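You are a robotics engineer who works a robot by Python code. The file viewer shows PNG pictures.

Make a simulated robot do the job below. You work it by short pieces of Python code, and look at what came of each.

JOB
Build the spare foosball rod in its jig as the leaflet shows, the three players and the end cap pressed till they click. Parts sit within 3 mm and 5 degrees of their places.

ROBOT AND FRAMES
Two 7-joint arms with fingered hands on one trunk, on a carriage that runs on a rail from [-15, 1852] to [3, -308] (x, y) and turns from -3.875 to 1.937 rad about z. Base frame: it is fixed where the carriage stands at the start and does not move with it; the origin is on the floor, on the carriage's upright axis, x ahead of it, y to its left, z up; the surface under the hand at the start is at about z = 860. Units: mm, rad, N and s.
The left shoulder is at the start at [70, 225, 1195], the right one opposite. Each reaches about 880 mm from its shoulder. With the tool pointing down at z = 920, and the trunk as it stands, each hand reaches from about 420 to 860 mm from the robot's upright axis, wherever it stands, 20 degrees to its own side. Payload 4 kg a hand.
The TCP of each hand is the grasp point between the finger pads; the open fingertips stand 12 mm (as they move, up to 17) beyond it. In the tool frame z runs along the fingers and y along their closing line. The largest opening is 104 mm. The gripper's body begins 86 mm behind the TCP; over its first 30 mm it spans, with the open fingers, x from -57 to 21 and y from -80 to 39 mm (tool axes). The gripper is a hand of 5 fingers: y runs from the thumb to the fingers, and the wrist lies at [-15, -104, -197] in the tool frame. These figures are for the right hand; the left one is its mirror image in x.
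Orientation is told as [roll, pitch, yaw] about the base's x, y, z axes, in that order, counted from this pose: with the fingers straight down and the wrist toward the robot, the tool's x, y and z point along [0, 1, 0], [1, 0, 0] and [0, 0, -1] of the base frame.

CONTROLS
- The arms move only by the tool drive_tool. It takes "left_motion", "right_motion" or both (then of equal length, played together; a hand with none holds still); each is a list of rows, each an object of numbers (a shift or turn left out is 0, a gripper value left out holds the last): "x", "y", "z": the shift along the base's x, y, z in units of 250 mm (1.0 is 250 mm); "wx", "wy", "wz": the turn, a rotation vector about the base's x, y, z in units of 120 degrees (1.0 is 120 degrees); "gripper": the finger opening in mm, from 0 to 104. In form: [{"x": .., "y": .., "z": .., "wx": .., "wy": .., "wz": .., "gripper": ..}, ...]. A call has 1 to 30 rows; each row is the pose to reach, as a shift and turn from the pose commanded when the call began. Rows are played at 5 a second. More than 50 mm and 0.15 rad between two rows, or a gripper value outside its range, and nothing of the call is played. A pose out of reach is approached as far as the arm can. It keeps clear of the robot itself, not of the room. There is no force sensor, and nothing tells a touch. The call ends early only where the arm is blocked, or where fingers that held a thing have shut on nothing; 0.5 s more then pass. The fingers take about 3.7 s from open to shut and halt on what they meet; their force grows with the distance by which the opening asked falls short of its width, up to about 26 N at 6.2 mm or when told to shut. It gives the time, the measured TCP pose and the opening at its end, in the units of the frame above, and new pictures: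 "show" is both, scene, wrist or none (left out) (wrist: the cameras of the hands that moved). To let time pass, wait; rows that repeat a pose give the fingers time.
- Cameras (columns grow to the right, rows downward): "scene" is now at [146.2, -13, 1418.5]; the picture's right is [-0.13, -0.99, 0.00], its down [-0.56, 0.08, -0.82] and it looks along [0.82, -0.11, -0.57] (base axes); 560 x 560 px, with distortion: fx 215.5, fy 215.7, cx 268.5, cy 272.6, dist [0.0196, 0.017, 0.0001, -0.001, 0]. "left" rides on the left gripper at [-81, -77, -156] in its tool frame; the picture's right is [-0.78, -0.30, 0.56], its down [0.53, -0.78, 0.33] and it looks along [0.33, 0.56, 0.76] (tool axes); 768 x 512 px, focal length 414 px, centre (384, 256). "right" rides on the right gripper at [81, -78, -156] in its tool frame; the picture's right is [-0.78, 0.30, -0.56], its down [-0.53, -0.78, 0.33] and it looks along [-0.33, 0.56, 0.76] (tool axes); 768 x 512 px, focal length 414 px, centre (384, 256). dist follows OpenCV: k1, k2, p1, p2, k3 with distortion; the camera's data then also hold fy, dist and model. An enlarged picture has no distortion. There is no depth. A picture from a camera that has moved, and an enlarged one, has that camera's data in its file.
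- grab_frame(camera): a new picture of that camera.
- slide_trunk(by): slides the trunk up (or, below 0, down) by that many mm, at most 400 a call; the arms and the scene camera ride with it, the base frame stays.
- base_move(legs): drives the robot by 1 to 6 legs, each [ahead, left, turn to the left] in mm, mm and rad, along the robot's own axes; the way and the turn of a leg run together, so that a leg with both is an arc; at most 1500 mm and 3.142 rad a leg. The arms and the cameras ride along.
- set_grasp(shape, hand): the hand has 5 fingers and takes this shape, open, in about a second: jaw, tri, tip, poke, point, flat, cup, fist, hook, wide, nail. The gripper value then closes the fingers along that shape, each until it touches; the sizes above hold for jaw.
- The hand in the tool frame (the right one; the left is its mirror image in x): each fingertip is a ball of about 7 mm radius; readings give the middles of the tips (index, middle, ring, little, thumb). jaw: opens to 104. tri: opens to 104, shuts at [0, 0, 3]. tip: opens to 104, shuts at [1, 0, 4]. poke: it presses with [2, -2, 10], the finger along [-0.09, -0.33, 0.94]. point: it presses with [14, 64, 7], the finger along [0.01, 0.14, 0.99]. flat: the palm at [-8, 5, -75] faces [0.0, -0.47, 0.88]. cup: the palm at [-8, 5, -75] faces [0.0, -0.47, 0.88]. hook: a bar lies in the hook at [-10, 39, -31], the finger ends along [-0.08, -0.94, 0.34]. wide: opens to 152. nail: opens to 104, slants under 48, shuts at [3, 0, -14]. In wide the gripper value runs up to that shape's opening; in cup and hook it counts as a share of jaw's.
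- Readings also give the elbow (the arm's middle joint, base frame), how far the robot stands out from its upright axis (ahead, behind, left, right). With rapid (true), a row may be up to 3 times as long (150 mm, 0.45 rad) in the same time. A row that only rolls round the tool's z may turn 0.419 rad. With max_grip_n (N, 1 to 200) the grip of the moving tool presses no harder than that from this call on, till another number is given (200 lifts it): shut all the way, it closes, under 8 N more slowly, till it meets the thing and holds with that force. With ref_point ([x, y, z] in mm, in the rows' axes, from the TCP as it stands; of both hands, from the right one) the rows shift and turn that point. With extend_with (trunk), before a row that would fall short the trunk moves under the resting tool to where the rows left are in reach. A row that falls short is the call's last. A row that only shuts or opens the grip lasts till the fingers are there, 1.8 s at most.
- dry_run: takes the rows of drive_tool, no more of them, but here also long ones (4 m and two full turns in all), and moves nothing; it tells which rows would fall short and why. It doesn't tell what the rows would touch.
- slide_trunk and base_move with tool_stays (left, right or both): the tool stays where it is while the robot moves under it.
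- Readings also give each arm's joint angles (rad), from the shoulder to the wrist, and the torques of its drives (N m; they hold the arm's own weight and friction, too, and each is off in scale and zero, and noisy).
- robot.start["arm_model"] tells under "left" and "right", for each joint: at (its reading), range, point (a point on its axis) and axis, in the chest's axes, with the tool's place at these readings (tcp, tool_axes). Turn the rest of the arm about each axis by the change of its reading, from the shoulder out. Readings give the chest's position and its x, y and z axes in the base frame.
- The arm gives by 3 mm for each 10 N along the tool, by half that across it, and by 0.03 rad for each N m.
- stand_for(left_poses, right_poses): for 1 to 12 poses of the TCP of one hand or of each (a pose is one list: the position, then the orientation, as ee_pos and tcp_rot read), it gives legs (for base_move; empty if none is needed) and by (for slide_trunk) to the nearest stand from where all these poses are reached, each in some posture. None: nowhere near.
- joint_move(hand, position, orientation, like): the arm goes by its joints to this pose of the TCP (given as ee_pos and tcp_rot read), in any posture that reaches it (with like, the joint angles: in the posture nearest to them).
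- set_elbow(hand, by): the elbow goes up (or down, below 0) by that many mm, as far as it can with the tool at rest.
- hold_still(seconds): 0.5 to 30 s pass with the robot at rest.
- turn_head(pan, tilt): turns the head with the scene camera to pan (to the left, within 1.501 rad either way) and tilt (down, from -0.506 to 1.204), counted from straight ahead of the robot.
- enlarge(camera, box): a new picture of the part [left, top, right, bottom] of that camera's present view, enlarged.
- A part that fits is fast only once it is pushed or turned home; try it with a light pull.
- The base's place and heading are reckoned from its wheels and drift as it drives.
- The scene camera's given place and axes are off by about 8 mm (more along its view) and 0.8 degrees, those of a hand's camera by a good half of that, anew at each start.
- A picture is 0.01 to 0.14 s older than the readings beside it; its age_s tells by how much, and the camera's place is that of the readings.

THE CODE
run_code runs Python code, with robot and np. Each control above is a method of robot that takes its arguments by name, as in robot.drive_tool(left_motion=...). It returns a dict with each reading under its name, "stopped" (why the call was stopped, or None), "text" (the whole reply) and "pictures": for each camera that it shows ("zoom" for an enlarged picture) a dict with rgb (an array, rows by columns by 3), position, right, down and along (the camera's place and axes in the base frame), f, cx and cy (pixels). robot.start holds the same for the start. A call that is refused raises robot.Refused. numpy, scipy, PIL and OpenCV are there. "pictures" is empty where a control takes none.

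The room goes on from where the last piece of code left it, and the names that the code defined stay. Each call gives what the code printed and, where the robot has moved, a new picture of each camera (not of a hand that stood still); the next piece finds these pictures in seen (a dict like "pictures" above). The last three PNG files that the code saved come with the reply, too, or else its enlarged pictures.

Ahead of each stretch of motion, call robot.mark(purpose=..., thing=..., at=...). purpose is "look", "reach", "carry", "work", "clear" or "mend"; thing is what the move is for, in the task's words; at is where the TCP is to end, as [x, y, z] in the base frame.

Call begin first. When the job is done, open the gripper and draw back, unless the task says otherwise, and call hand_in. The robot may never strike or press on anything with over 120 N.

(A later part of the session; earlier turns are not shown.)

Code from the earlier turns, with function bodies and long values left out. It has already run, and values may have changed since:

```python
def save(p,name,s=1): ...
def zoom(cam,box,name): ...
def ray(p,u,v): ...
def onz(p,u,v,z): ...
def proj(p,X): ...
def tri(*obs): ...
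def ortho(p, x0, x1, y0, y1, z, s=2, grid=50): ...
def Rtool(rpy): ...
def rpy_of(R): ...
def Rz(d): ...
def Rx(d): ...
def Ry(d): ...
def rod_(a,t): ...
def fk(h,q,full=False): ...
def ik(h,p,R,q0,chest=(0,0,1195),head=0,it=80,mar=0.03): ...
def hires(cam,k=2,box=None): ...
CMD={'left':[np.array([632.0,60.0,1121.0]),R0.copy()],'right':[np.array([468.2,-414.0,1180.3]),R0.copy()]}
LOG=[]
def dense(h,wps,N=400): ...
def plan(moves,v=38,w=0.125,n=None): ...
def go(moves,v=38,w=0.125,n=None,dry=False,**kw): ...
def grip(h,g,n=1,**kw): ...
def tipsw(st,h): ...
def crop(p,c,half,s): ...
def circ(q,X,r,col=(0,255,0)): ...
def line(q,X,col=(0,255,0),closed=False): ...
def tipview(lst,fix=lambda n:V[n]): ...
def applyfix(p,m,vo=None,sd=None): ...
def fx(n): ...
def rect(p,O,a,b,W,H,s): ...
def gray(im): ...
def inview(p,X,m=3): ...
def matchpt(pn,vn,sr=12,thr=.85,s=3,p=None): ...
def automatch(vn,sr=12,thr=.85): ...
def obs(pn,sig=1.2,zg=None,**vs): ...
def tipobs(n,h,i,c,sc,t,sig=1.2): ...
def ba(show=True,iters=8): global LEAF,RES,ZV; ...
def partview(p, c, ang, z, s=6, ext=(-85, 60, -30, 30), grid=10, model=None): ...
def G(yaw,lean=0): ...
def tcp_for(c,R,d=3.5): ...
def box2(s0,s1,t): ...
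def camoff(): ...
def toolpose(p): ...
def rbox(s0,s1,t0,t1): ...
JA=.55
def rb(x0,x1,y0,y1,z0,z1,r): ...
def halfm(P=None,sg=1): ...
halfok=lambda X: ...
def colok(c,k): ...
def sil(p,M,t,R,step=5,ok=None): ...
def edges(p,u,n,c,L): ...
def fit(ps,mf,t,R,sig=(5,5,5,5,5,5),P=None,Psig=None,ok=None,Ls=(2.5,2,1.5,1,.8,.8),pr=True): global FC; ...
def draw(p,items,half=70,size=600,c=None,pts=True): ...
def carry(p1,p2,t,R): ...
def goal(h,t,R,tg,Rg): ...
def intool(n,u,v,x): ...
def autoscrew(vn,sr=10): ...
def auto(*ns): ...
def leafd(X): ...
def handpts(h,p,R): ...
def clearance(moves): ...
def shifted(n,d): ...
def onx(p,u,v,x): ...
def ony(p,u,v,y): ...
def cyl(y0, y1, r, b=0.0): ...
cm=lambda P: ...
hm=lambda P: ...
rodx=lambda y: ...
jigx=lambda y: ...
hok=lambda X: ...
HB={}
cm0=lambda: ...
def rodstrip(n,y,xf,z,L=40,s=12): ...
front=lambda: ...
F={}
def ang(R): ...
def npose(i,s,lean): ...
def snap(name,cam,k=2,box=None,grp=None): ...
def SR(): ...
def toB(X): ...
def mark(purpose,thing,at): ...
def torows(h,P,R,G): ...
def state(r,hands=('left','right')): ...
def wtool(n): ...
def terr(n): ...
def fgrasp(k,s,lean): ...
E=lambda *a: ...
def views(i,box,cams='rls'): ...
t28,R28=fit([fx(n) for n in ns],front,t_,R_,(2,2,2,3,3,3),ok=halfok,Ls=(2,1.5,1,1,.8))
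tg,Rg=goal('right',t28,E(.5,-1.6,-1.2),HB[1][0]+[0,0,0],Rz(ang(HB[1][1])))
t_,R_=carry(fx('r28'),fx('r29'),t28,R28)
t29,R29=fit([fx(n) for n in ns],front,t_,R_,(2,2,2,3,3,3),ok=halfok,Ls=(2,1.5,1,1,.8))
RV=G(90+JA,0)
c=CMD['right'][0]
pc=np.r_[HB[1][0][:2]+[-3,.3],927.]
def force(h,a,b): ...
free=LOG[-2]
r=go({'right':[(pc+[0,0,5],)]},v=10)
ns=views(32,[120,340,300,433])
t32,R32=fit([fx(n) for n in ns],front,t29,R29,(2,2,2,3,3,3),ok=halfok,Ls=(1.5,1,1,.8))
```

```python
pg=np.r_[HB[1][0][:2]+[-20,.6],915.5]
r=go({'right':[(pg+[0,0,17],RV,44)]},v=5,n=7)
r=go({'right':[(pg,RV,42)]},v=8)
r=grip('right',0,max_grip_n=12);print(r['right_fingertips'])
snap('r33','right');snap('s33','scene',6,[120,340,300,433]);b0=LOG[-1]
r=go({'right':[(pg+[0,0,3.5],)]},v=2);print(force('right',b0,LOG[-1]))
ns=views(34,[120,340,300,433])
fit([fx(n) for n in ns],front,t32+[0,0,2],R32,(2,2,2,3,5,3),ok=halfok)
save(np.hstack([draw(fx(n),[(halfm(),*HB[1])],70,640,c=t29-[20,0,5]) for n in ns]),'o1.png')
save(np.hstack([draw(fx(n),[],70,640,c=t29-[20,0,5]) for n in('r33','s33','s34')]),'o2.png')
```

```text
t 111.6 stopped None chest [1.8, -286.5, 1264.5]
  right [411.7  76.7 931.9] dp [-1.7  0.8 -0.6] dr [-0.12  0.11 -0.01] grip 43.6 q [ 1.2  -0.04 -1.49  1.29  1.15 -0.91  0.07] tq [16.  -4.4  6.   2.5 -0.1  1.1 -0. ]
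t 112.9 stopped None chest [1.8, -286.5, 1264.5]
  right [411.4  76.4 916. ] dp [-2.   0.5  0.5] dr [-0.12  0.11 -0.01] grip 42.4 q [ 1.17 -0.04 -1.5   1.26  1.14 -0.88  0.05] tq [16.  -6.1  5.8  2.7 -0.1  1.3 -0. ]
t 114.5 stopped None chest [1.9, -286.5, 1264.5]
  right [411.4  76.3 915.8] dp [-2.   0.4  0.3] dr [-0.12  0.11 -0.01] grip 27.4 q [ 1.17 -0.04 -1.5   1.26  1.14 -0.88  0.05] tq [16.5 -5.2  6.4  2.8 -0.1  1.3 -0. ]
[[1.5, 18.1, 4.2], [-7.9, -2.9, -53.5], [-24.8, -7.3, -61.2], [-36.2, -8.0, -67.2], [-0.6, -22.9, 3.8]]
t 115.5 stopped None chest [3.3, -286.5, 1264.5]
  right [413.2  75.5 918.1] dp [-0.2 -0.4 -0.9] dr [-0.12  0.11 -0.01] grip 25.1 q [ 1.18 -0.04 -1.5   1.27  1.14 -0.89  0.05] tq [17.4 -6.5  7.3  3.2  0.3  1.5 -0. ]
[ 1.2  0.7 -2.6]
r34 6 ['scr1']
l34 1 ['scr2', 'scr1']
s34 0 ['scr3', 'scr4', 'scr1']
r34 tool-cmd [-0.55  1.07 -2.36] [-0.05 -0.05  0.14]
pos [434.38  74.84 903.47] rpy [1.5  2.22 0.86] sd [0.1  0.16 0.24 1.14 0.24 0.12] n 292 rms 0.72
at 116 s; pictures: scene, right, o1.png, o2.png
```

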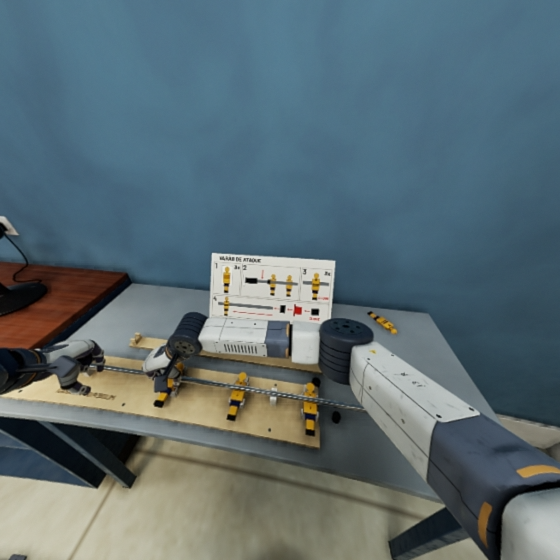

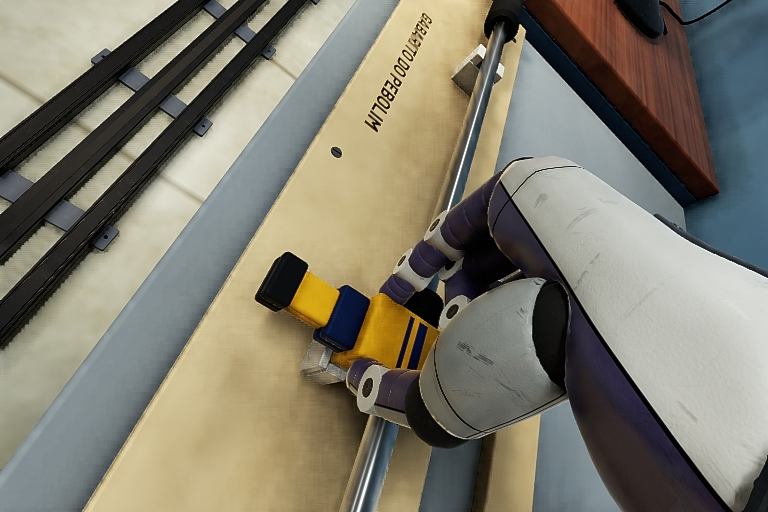

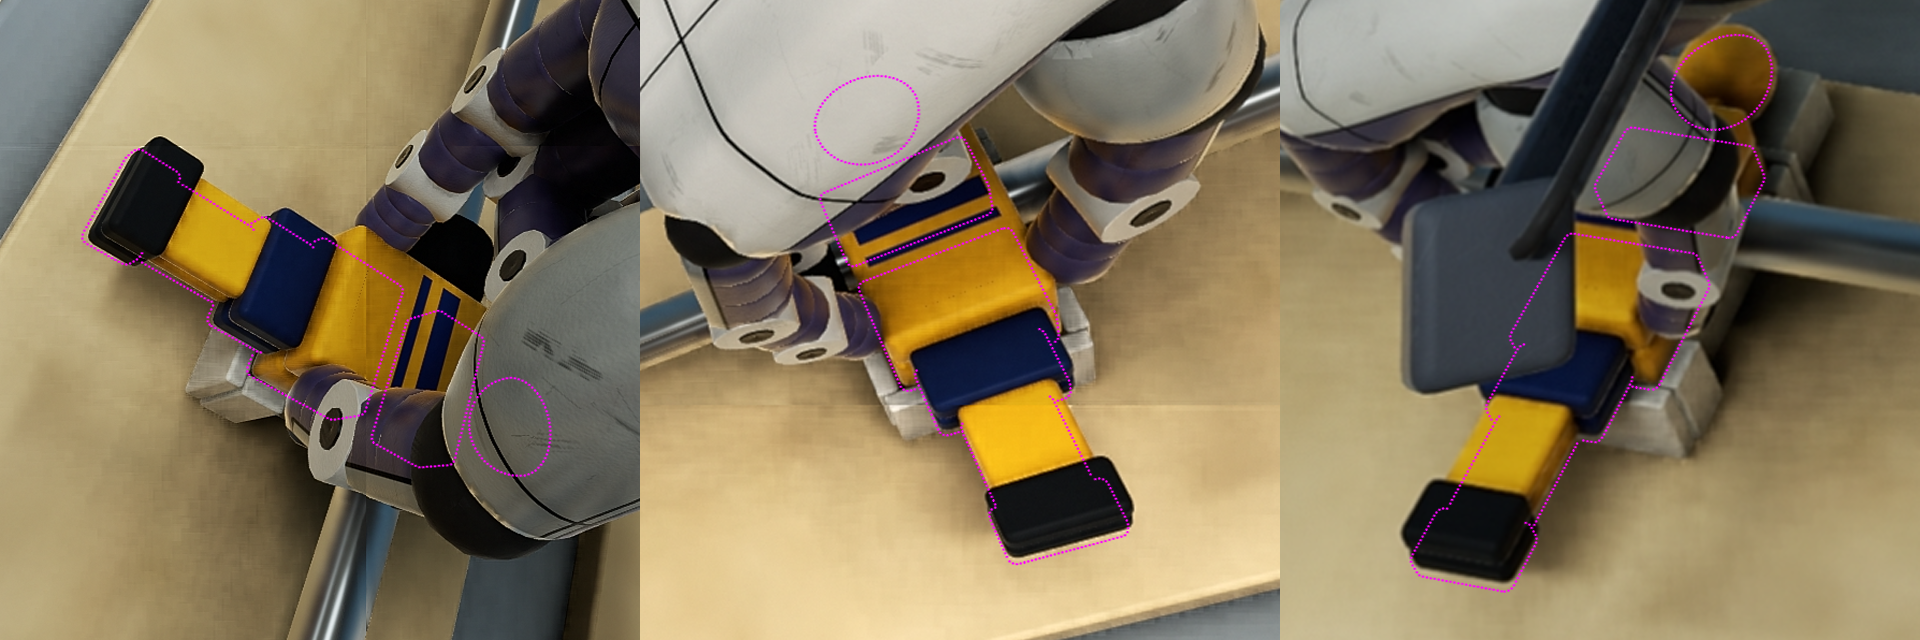

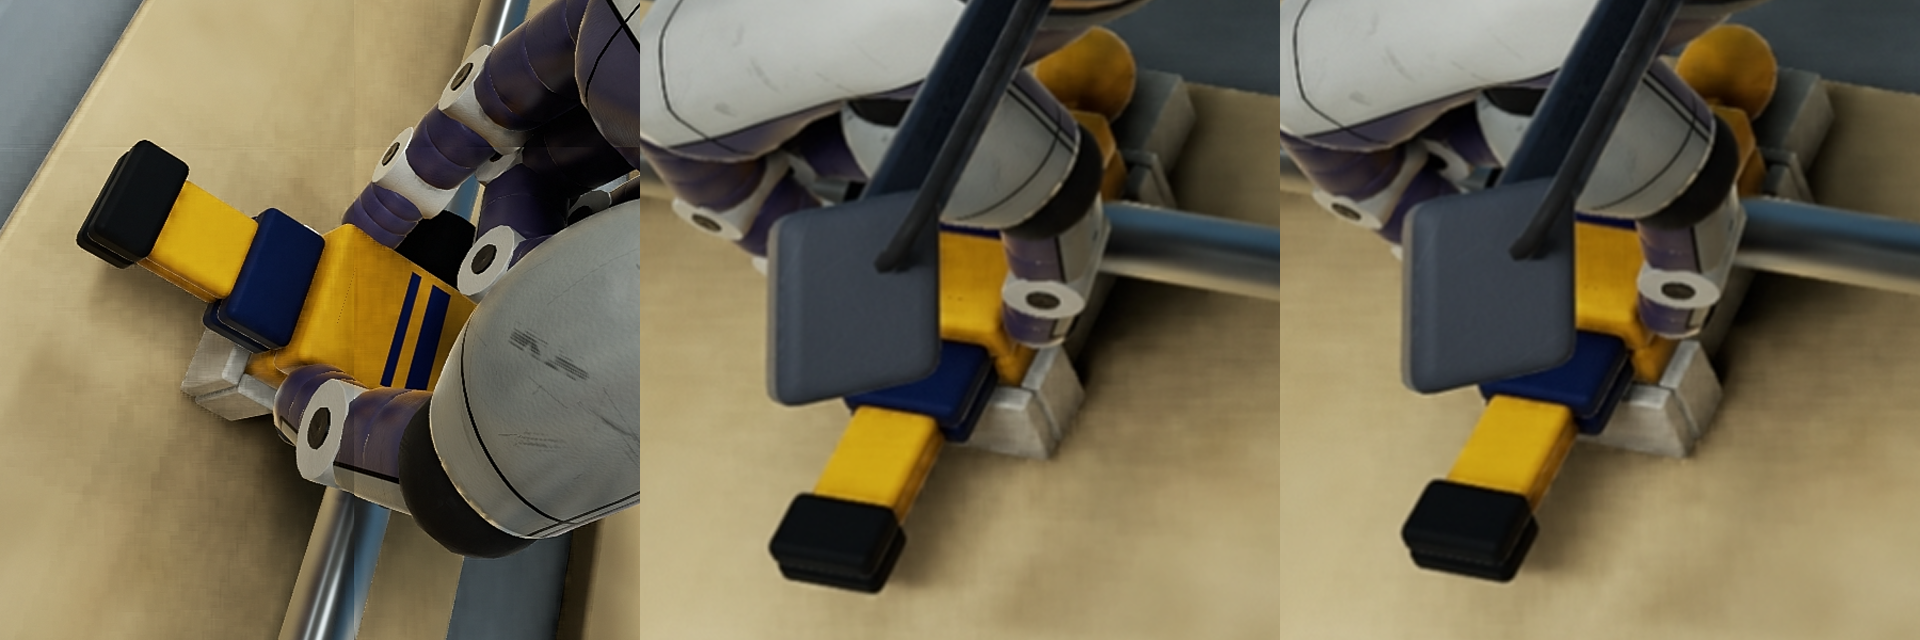

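```python
r=go({'right':[(pg+[-1.2,0,0],)]},v=2)
tF,RF=fgrasp(1,-16,20);c=CMD['right'][0]
W=[(c+[0,0,40],None,50),((500,-250,975),G(105,8)),((655,-460,950),G(136,20)),(tF+[0,0,22],RF,50)]
clearance({'right':W+[(tF,)]});d=go({'right':W+[(tF,)]},dry=True)
mark('clear','first player',c+[0,0,40])
grip('right',46)
if 'every row is in reach' in d['text']:
    mark('reach','second front half of a player',tF)
    r=go({'right':W})
    snap('r35','right');snap('l35','left');snap('s35','scene',4,[60,235,480,500]);auto('r35','l35','s35');ba(False);terr('r35')
    t_,R_=fit([fx('r35')],front,np.r_[F[1][0][:2],859.5],F[1][1],(3,3,.3,.1,.1,3),ok=halfok)
    P1=fit([fx('l35'),fx('s35')],front,t32,R32,(2,2,2,3,3,3),ok=halfok)
    save(np.hstack([draw(fx('r35'),[(front(),t_,R_)],70,640,c=t_-20*R_[:,0])]+[draw(fx(n),[(halfm(),*HB[1])],70,640,c=t32-[15,0,0]) for n in('l35','s35')]),'o1.png')
```

```text
t 116.7 stopped None chest [3.2, -286.8, 1264.6]
  right [411.7  76.6 915.4] dp [-0.6  0.7 -0.1] dr [-0.    0.11 -0.01] grip 25.1 q [ 1.17 -0.04 -1.5   1.27  1.13 -0.88  0.05] tq [15.8 -7.2  6.1  3.4  0.1  1.3  0. ]
right leaflet clearance 35.1 at step/sphere (np.int64(36), np.int64(12)) lowest non-tip 883.8 (np.int64(39), np.int64(14))
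24 rows; every row is in reach
right fingertips at the last pose, as now bent (base frame): [[683.0, -430.0, 867.0], [690.0, -454.0, 929.0], [701.0, -445.0, 941.0], [708.0, -438.0, 950.0], [715.0, -457.0, 868.0]]
t 118.1 stopped None chest [2.9, -286.9, 1264.6]
  right [411.7  76.9 915.6] dp [-0.6  1.   0.1] dr [-0.12  0.11 -0.01] grip 47.7 q [ 1.17 -0.04 -1.5   1.27  1.13 -0.88  0.06] tq [16.2 -5.2  6.2  2.3 -0.   1.2 -0.1]
t 123.2 stopped None chest [2.9, -286.9, 1265.0]
  right [ 696.7 -444.3  893. ] dp [-0.1 -1.  -0.3] dr [-0.03 -0.12 -0.09] grip 50.3 q [ 1.14  0.75 -1.25  0.7   2.06 -1.54 -2.42] tq [16.1  5.2  4.2  0.7  1.  -0.4 -0. ]
r35 0 ['scr3']
l35 1 ['scr2', 'scr1']
s35 62 ['scr2', 'scr3', 'scr4', 'scr1']
r35 tool-cmd [-1.07 -2.03 -0.7 ] [-0.12 -0.02  0.12]
pos [ 707.98 -430.87  859.57] rpy [ 0.03  0.03 51.  ] sd [0.12 0.24 0.26 0.1  0.1  0.2 ] n 142 rms 0.78
pos [433.8   74.71 902.13] rpy [ 0.87 -0.14  0.79] sd [0.14 0.1  0.25 0.97 0.23 0.09] n 287 rms 0.72
at 123 s; pictures: scene, right, o1.png
```

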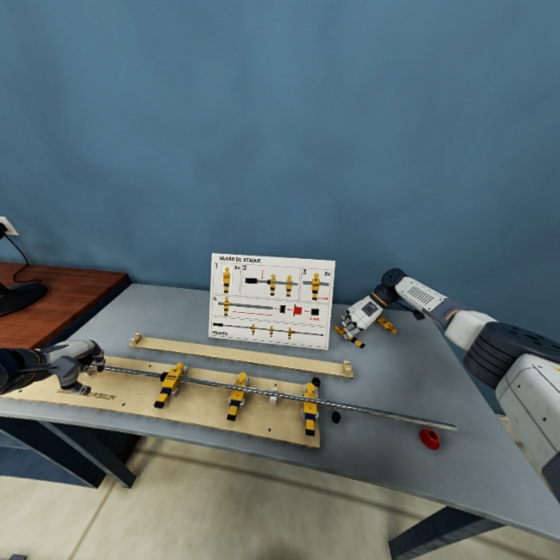

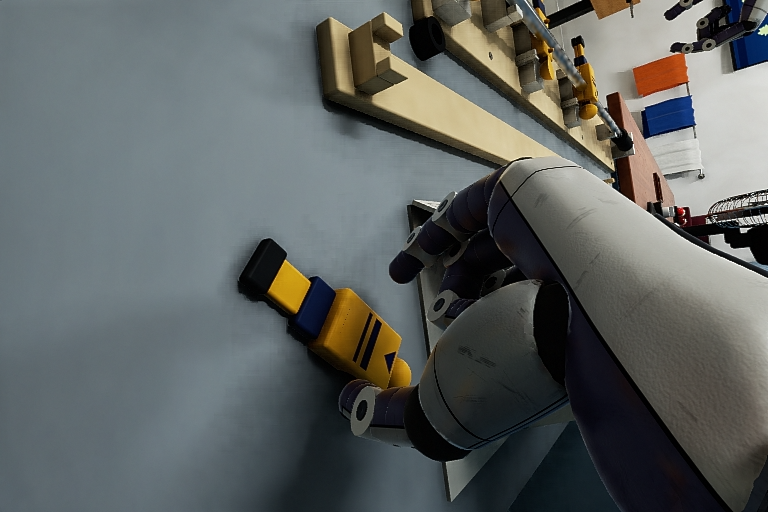

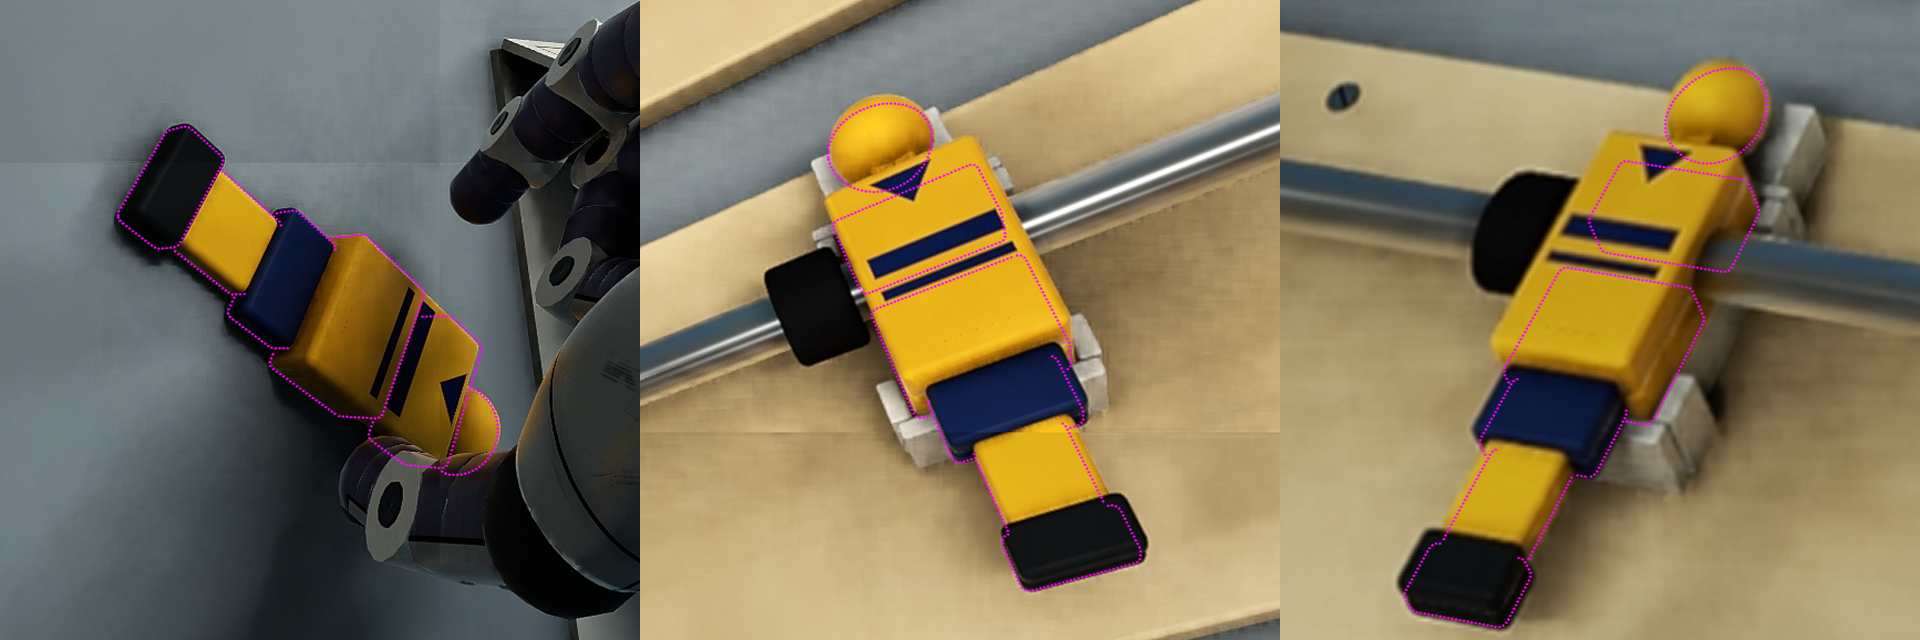

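```python
for i in(2,3): HB[i]=fit([fx('s35')],halfm,np.r_[HB[i][0][:2],902.85],HB[i][1],(2,2,.05,.1,.1,3),ok=halfok)
snap('r35z','right',4,[340,0,532,128],grp='r35')
tF=tF+[.6,1.2,.5]
r=go({'right':[(tF,RF,44)]},v=12)
r=grip('right',24,max_grip_n=14);print(r['right_fingertips'])
snap('r36','right');terr('r36')
t36,R36=fit([fx('r36')],front,t_,R_,(3,3,1,2,2,3),ok=halfok);dd=wtool('r36')[0]-CMD['right'][0]
if 25<r['right_grip_width']<33:
    tg,Rg=goal('right',t36-dd*.5,Rz(ang(R36)),HB[2][0]+[0,0,11],Rz(ang(HB[2][1])));print(tg)
    W=[(tF+[-10,-8,55],),((560,-400,970),G(122,20)),((425,-160,960),Rg),(tg,Rg)]
    clearance({'right':W})
    mark('carry','second front half of a player',tg-[0,0,11])
    r=go({'right':W});print(r['right_fingertips'])
    ns=views(37,[170,340,350,433],'rs')
    t_,R_=carry(fx('r36'),fx('r37'),t36,R36);t37,R37=fit([fx(n) for n in ns],front,t_,R_,(2,2,2,3,3,4),ok=halfok,Ls=(3,3,2.5,2,1.5,1,1,.8))
    save(np.hstack([draw(fx(n),[(front(),t37,R37),(halfm(),*HB[2])],70,800,c=t37-[20,0,5]) for n in ns]),'o1.png')
```

```text
pos [ 434.7  -115.63  902.85] rpy [-0.05  0.08  0.12] sd [0.17 0.16 0.05 0.1  0.1  0.19] n 133 rms 0.53
pos [ 435.78 -305.59  902.85] rpy [-0.05  0.07  0.29] sd [0.16 0.14 0.05 0.1  0.1  0.18] n 127 rms 0.6
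t 124.2 stopped None chest [2.5, -285.8, 1265.7]
  right [ 695.3 -442.4  871.7] dp [-2.2 -0.3 -0.1] dr [ 0.04 -0.03 -0.09] grip 44.0 q [ 1.11  0.7  -1.24  0.62  2.05 -1.53 -2.48] tq [15.9  5.   3.4  0.4  0.6 -0.1 -0. ]
t 125.8 stopped None chest [2.5, -285.7, 1265.7]
  right [ 695.5 -442.5  871.9] dp [-2.  -0.4  0.1] dr [ 0.04 -0.03 -0.09] grip 27.1 q [ 1.12  0.7  -1.24  0.62  2.05 -1.53 -2.48] tq [15.4  6.   3.2  0.8  0.6 -0.3 -0. ]
[[-0.5, 18.9, 3.6], [-8.0, -4.6, -53.1], [-25.6, -6.8, -60.7], [-35.7, -8.0, -66.9], [-0.4, -23.3, 3.7]]
r36 tool-cmd [-3.07 -0.09 -0.83] [0.01 0.04 0.05]
pos [ 706.06 -431.67  859.22] rpy [-0.71  1.38 51.56] sd [0.24 0.55 0.48 0.58 0.82 0.32] n 105 rms 0.61
[ 420.18  -114.176  926.007]
right leaflet clearance 34.9 at step/sphere (np.int64(0), np.int64(12)) lowest non-tip 888.1 (np.int64(0), np.int64(14))
t 129.8 stopped None chest [3.2, -286.3, 1265.9]
  right [ 419.  -112.6  925.6] dp [-1.2  1.5 -0.4] dr [-0.35 -0.11  0.01] grip 28.3 q [ 0.96  0.48 -1.42  2.05  0.54 -1.14  0.23] tq [12.6 -1.1  5.6  3.6 -0.7  1.1 -0.1]
[[-0.5, 18.9, 3.6], [-7.7, -2.7, -58.2], [-24.8, -4.3, -64.7], [-37.7, -5.1, -70.9], [-0.4, -23.3, 3.7]]
r37 2 []
s37 0 []
r37 tool-cmd [-2.84 -0.03 -0.61] [-0.28  0.09  0.  ]
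pos [ 434.48 -116.23  912.52] rpy [-1.22  1.72 -0.75] sd [0.27 0.26 0.33 0.77 0.29 0.22] n 223 rms 0.75
at 130 s; pictures: scene, right, o1.png
```

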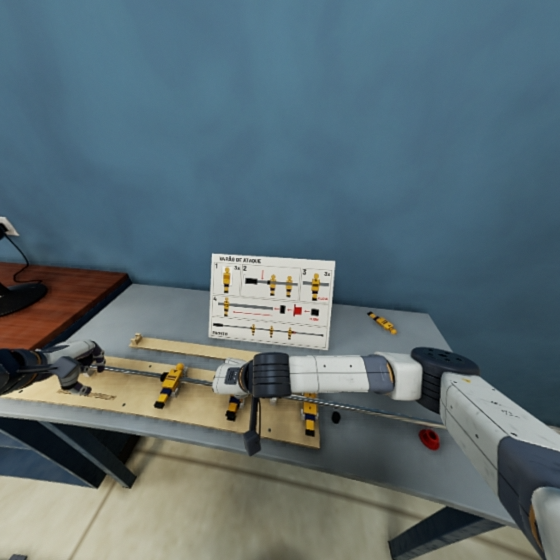

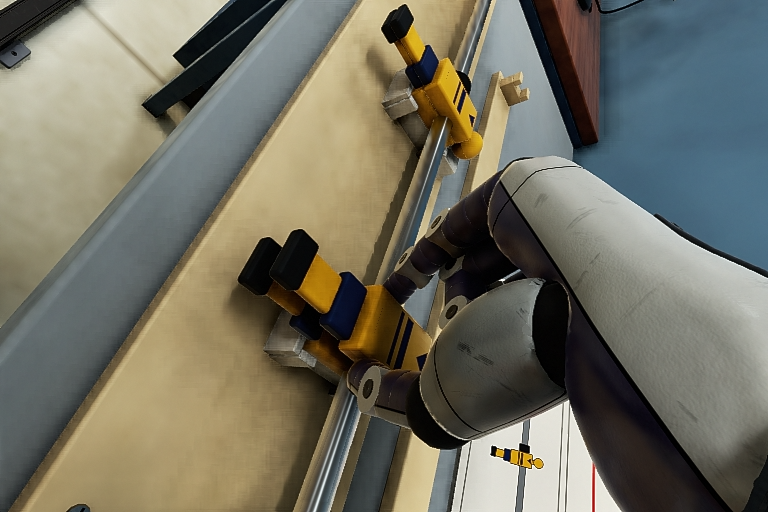

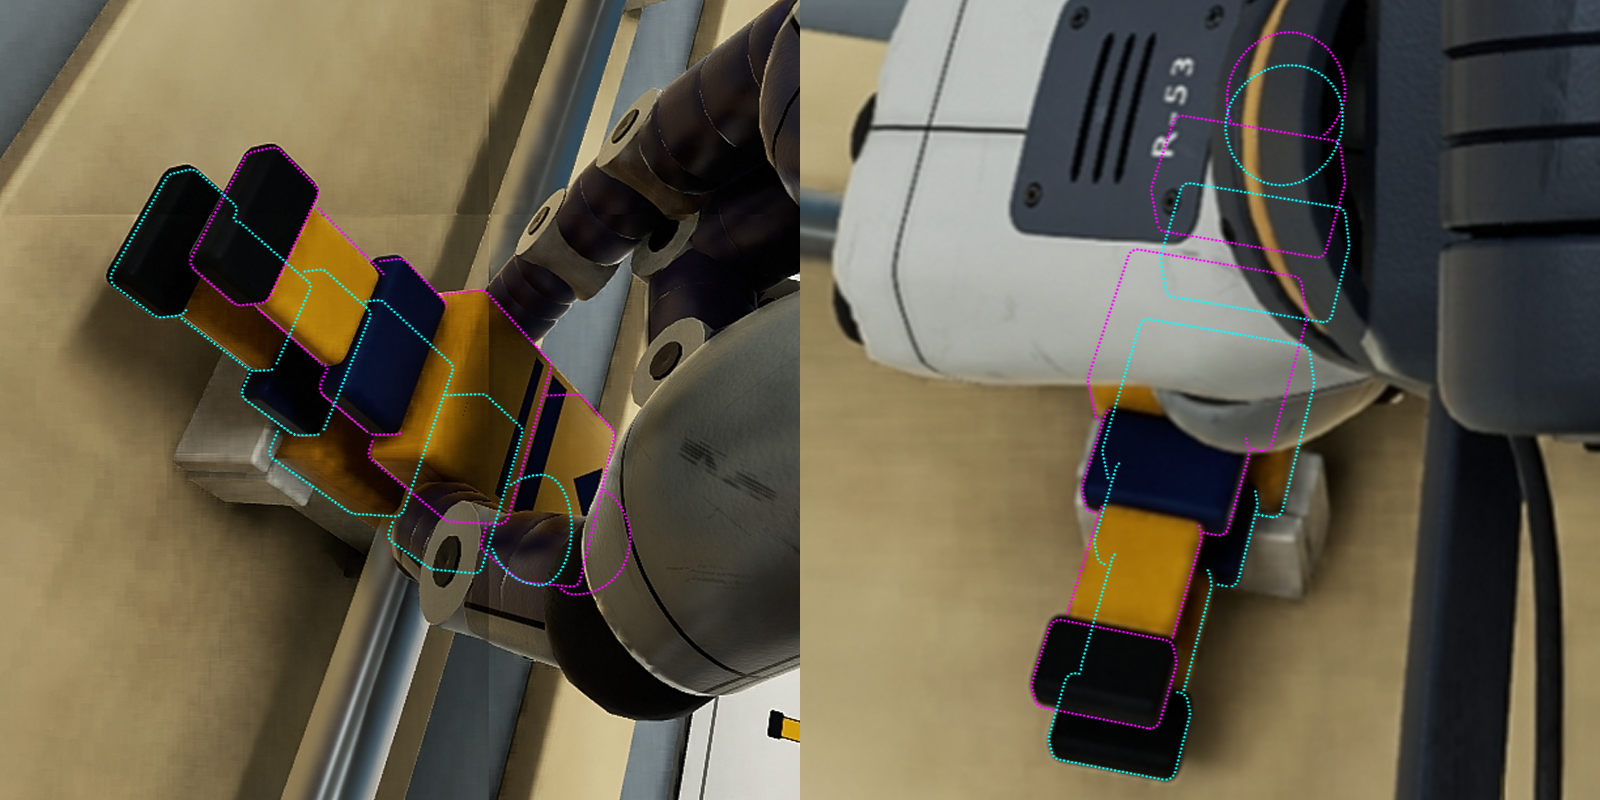

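```python
CMD['right'][0]=CMD['right'][0]+[-1.5,0,-.5]
for n in ns: fit([fx(n)],halfm,*HB[2],(1.5,1.5,.05,.1,.1,.2),ok=halfok,Ls=(1,.8))
fit([fx('r37')],front,*P1,(1.5,1.5,.05,.1,.1,.2),ok=halfok,Ls=(1.5,1,.8))
t37,R37=fit([fx(n) for n in ns],front,t37+[0,0,.5],E(0,1.5,-.5),(2,2,2,1.5,3,3),ok=halfok,Ls=(1.2,1,1,.8))
tg,Rg=goal('right',t37,R37,HB[2][0]+[0,0,5],Rz(ang(HB[2][1])));print(tg-CMD['right'][0])
r=go({'right':[(tg+[0,0,1.5],Rg),(tg,Rg)]},v=4,w=.05)
ns=views(38,[170,290,350,433],'rs')
t_,R_=carry(fx('r37'),fx('r38'),t37,R37);t38,R38=fit([fx(n) for n in ns],front,t_,R_,(2,2,2,1.5,3,3),ok=halfok,Ls=(1.5,1,1,.8))
save(np.hstack([draw(fx(n),[(front(),t38,R38),(halfm(),*HB[2])],70,800,c=t38-[20,0,5]) for n in ns]),'o1.png')
```

```text
pos [ 433.92 -115.47  902.85] rpy [-0.05  0.08  0.16] sd [0.12 0.17 0.05 0.1  0.1  0.16] n 76 rms 0.73
pos [ 434.62 -115.64  902.85] rpy [-0.05  0.08  0.2 ] sd [0.15 0.24 0.05 0.1  0.1  0.18] n 57 rms 0.68
pos [433.43  76.61 902.14] rpy [ 0.87 -0.14  0.8 ] sd [0.16 0.25 0.05 0.1  0.09 0.17] n 113 rms 0.74
pos [ 434.54 -116.1   912.41] rpy [-0.84  1.73 -0.68] sd [0.27 0.26 0.33 0.72 0.29 0.22] n 225 rms 0.76
[-0.261  0.059 -5.025]
t 130.8 stopped None chest [3.2, -286.4, 1265.9]
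  right [ 418.4 -113.7  920.3] dp [-0.   0.4 -0.2] dr [-0.1   0.13 -0.05] grip 28.3 q [ 0.94  0.49 -1.43  2.06  0.49 -1.12  0.22] tq [12.2 -0.6  5.6  3.5 -0.7  1.   0. ]
r38 2 []
s38 35 []
r38 tool-cmd [-1.31 -0.04  0.37] [-0.07  0.22 -0.05]
pos [ 434.93 -115.27  908.  ] rpy [0.18 0.12 0.24] sd [0.24 0.29 0.34 0.77 0.32 0.26] n 200 rms 0.68
at 131 s; pictures: scene, right, o1.png
```

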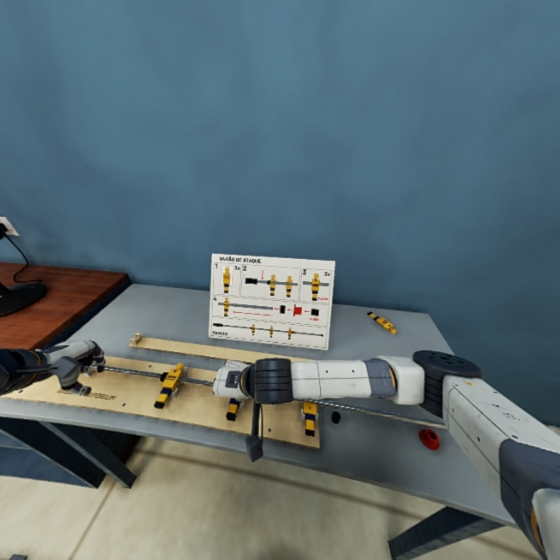

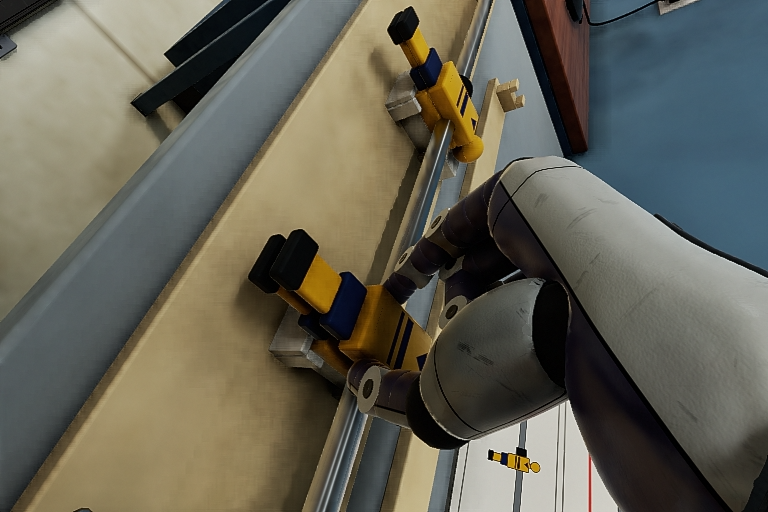

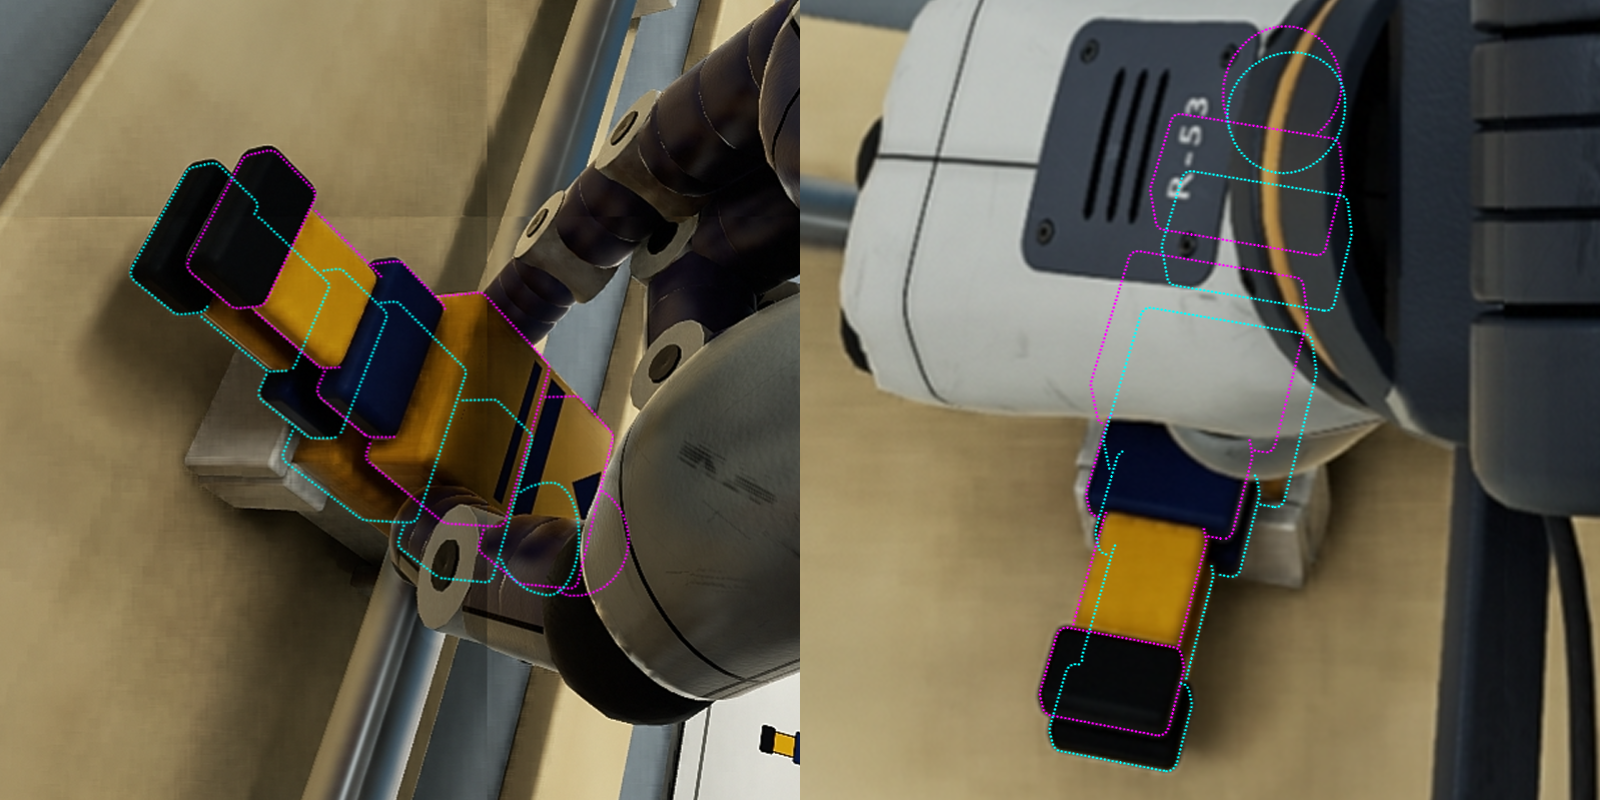

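```python
c=CMD['right'][0]
r=go({'right':[(c+[0,-.2,-5.6],)]},v=3)
ns=views(39,[170,290,350,433],'rs')
t_,R_=carry(fx('r38'),fx('r39'),t38,R38);t39,R39=fit([fx(n) for n in ns],front,t_,R_,(2,2,2,1.5,3,3),ok=halfok,Ls=(1.5,1,1,.8))
save(np.hstack([draw(fx(n),[],70,800,c=t39-[20,0,5]) for n in ns]),'o1.png')
```

```text
t 131.8 stopped None chest [2.8, -286.5, 1265.9]
  right [ 419.1 -114.1  915.1] dp [0.7 0.2 0.2] dr [-0.1   0.13 -0.05] grip 28.5 q [ 0.93  0.49 -1.44  2.05  0.48 -1.1   0.22] tq [12.2 -1.   5.3  2.8 -0.8  0.7 -0. ]
r39 2 []
s39 35 ['scr4']
r39 tool-cmd [0.09 0.16 0.31] [-0.04  0.12 -0.06]
pos [ 435.42 -115.32  903.06] rpy [0.16 0.24 0.64] sd [0.21 0.29 0.36 0.86 0.31 0.25] n 180 rms 0.6
at 132 s; pictures: scene, right, o1.png
```

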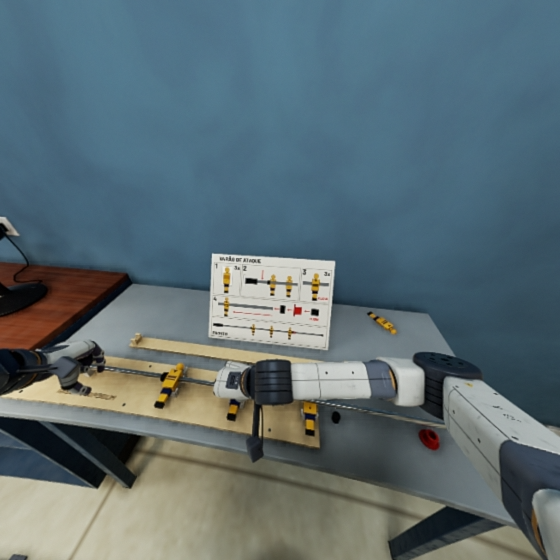

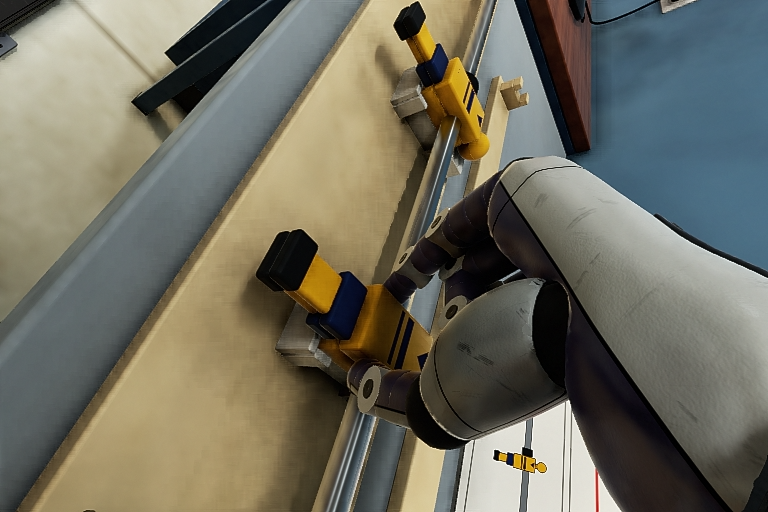

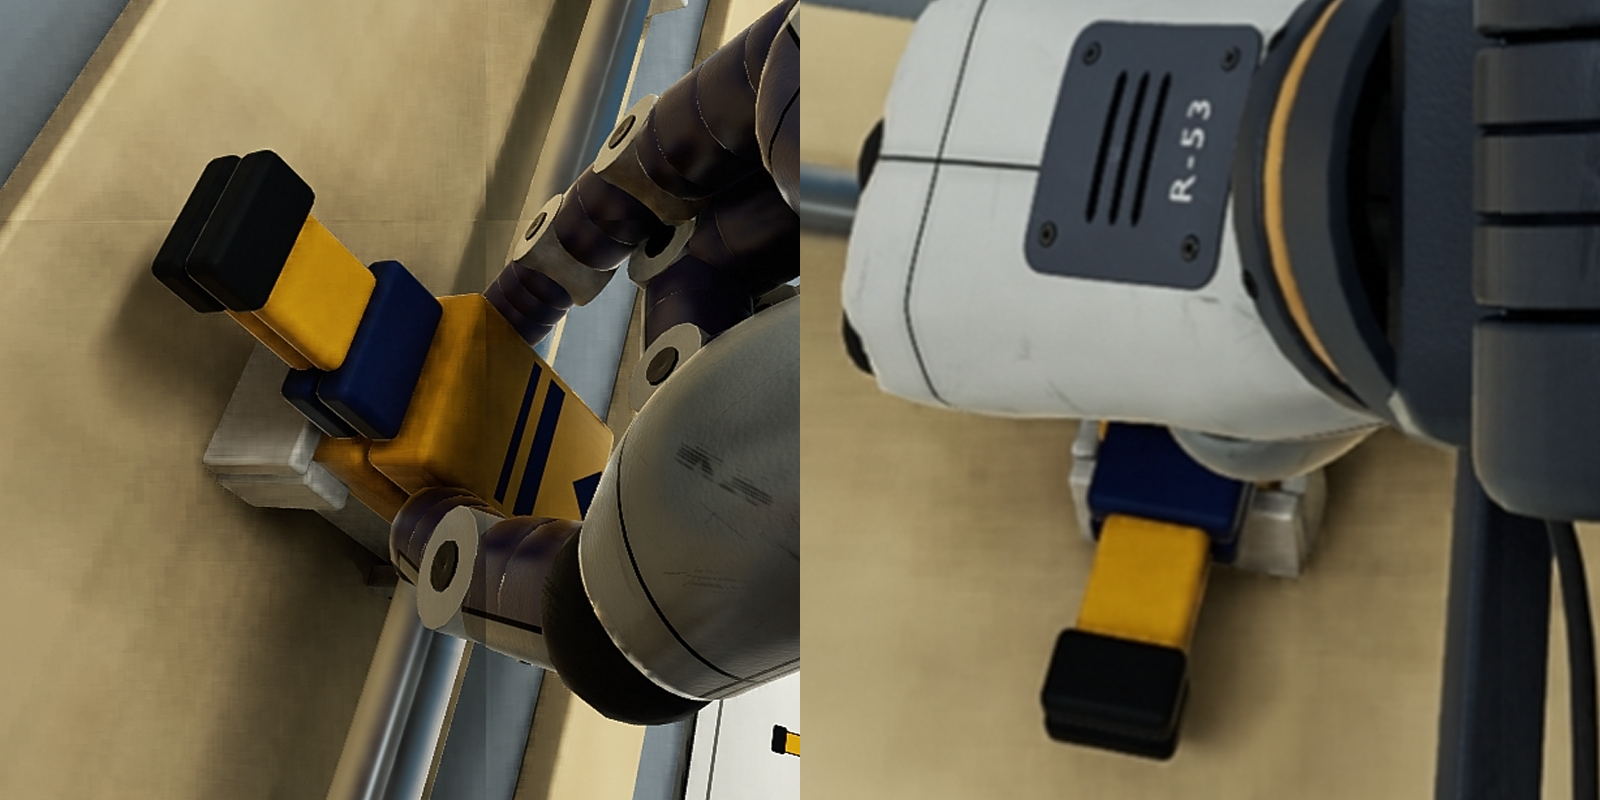

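```python
def press_and_pull(i,name,tag,box):
    c=CMD['right'][0];pc=np.r_[HB[i][0][:2]+[-3.5,.5],927.];pg=np.r_[HB[i][0][:2]+[-19,1.2],915.3]
    mark('work',name,pc)
    grip('right',38)
    go({'right':[(c+[0,0,16],None,38),(pc+[0,0,6],RV,20)]},v=12)
    grip('right',0,max_grip_n=18);free=LOG[-1]
    r=go({'right':[(pc+[0,0,-15],)]},v=4);print(r['right_fingertips'],force('right',free,LOG[-1]))
    snap('r%dp'%tag,'right')
    go({'right':[(pc+[0,0,5],)]},v=10)
    go({'right':[(pg+[0,0,17],RV,44)]},v=5,n=7)
    go({'right':[(pg,RV,42)]},v=8)
    grip('right',24,max_grip_n=12);b0=LOG[-1]
    snap('r%da'%tag,'right');snap('s%da'%tag,'scene',6,box)
    go({'right':[(pg+[0,0,3.5],)]},v=2);print(force('right',b0,LOG[-1]))
    snap('r%db'%tag,'right');snap('s%db'%tag,'scene',6,box)
    cc=HB[i][0]-[25,0,0]
    save(np.vstack([np.hstack([draw(fx('%s%d%s'%(c_,tag,k)),[(halfm(),*HB[i])],65,600,c=cc) for k in 'ab']) for c_ in 'rs']),'o1.png')
    return pg
pg=press_and_pull(2,'second player',40,[190,345,283,438])
```

```text
t 133.2 stopped None chest [3.3, -286.4, 1265.9]
  right [ 419.7 -114.3  915.9] dp [ 1.3 -0.   1. ] dr [-0.04  0.19 -0.17] grip 39.4 q [ 0.93  0.49 -1.44  2.05  0.48 -1.1   0.22] tq [12.5 -1.2  5.4  3.8 -0.6  1.  -0. ]
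t 135.3 stopped None chest [2.5, -286.1, 1265.0]
  right [ 431.3 -114.3  933.5] dp [0.1 0.8 0.5] dr [-0.23  0.17 -0.13] grip 19.3 q [ 1.03  0.52 -1.34  1.87  1.1  -1.01  0.02] tq [14.1 -1.3  6.3  2.6 -0.   1.1 -0. ]
t 136.7 stopped None chest [2.5, -286.1, 1265.0]
  right [ 431.3 -114.2  933.5] dp [0.1 0.9 0.5] dr [-0.23  0.06 -0.13] grip 0.0 q [ 1.03  0.52 -1.34  1.87  1.1  -1.01  0.02] tq [14.1 -0.4  6.2  2.8 -0.   1.2 -0.1]
t 138.8 stopped None chest [-1.8, -288.3, 1265.3]
  right [ 428.9 -113.8  927.1] dp [-2.3  1.3 15.1] dr [-0.06 -0.23 -0.24] grip 0.0 q [ 1.02  0.51 -1.34  1.85  1.09 -1.    0.01] tq [ 6.   1.9 -2.3 -3.7 -1.6 -0.7 -0.3]
[[1.5, 1.8, 4.1], [-7.8, -3.1, -57.3], [-24.4, -4.8, -64.4], [-35.1, -5.9, -68.9], [-1.8, -6.3, 2.6]] [-5.1 -5.4 27.2]
t 140.4 stopped None chest [2.0, -285.4, 1266.2]
  right [ 431.3 -114.3  931.6] dp [ 0.1  0.8 -0.4] dr [-0.17  0.06 -0.13] grip 0.0 q [ 1.03  0.52 -1.34  1.87  1.1  -1.01  0.02] tq [13.8 -0.8  6.1  2.8 -0.   1.2 -0.1]
t 147.2 stopped None chest [1.8, -285.6, 1266.2]
  right [ 416.6 -113.6  933.6] dp [0.9 0.8 1.3] dr [-0.17  0.06 -0.13] grip 42.0 q [ 1.02  0.51 -1.34  1.91  1.06 -1.03  0.07] tq [13.6 -0.4  6.   3.1 -0.   1.2 -0. ]
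t 148.5 stopped None chest [1.8, -285.6, 1266.2]
  right [ 416.6 -113.4  915.9] dp [0.9 1.  0.6] dr [-0.17  0.06 -0.13] grip 42.2 q [ 0.99  0.51 -1.36  1.88  1.03 -1.    0.05] tq [13.5 -1.5  5.9  3.1 -0.1  1.2 -0.1]
t 150.1 stopped None chest [1.9, -285.6, 1266.2]
  right [ 416.6 -113.5  915.7] dp [0.9 0.9 0.4] dr [-0.17  0.06 -0.13] grip 29.4 q [ 0.99  0.51 -1.36  1.88  1.03 -1.    0.05] tq [13.8 -1.   6.1  3.5 -0.   1.2 -0. ]
t 151.3 stopped None chest [2.1, -285.5, 1266.2]
  right [ 416.9 -114.2  918.3] dp [ 1.2  0.2 -0.5] dr [-0.17  0.17 -0.13] grip 29.0 q [ 0.99  0.51 -1.35  1.89  1.04 -1.    0.05] tq [14.8 -0.7  7.   3.9  0.2  1.4 -0.1]
[ 0.3  0.7 -2.7]
at 151 s; pictures: scene, right, o1.png
```

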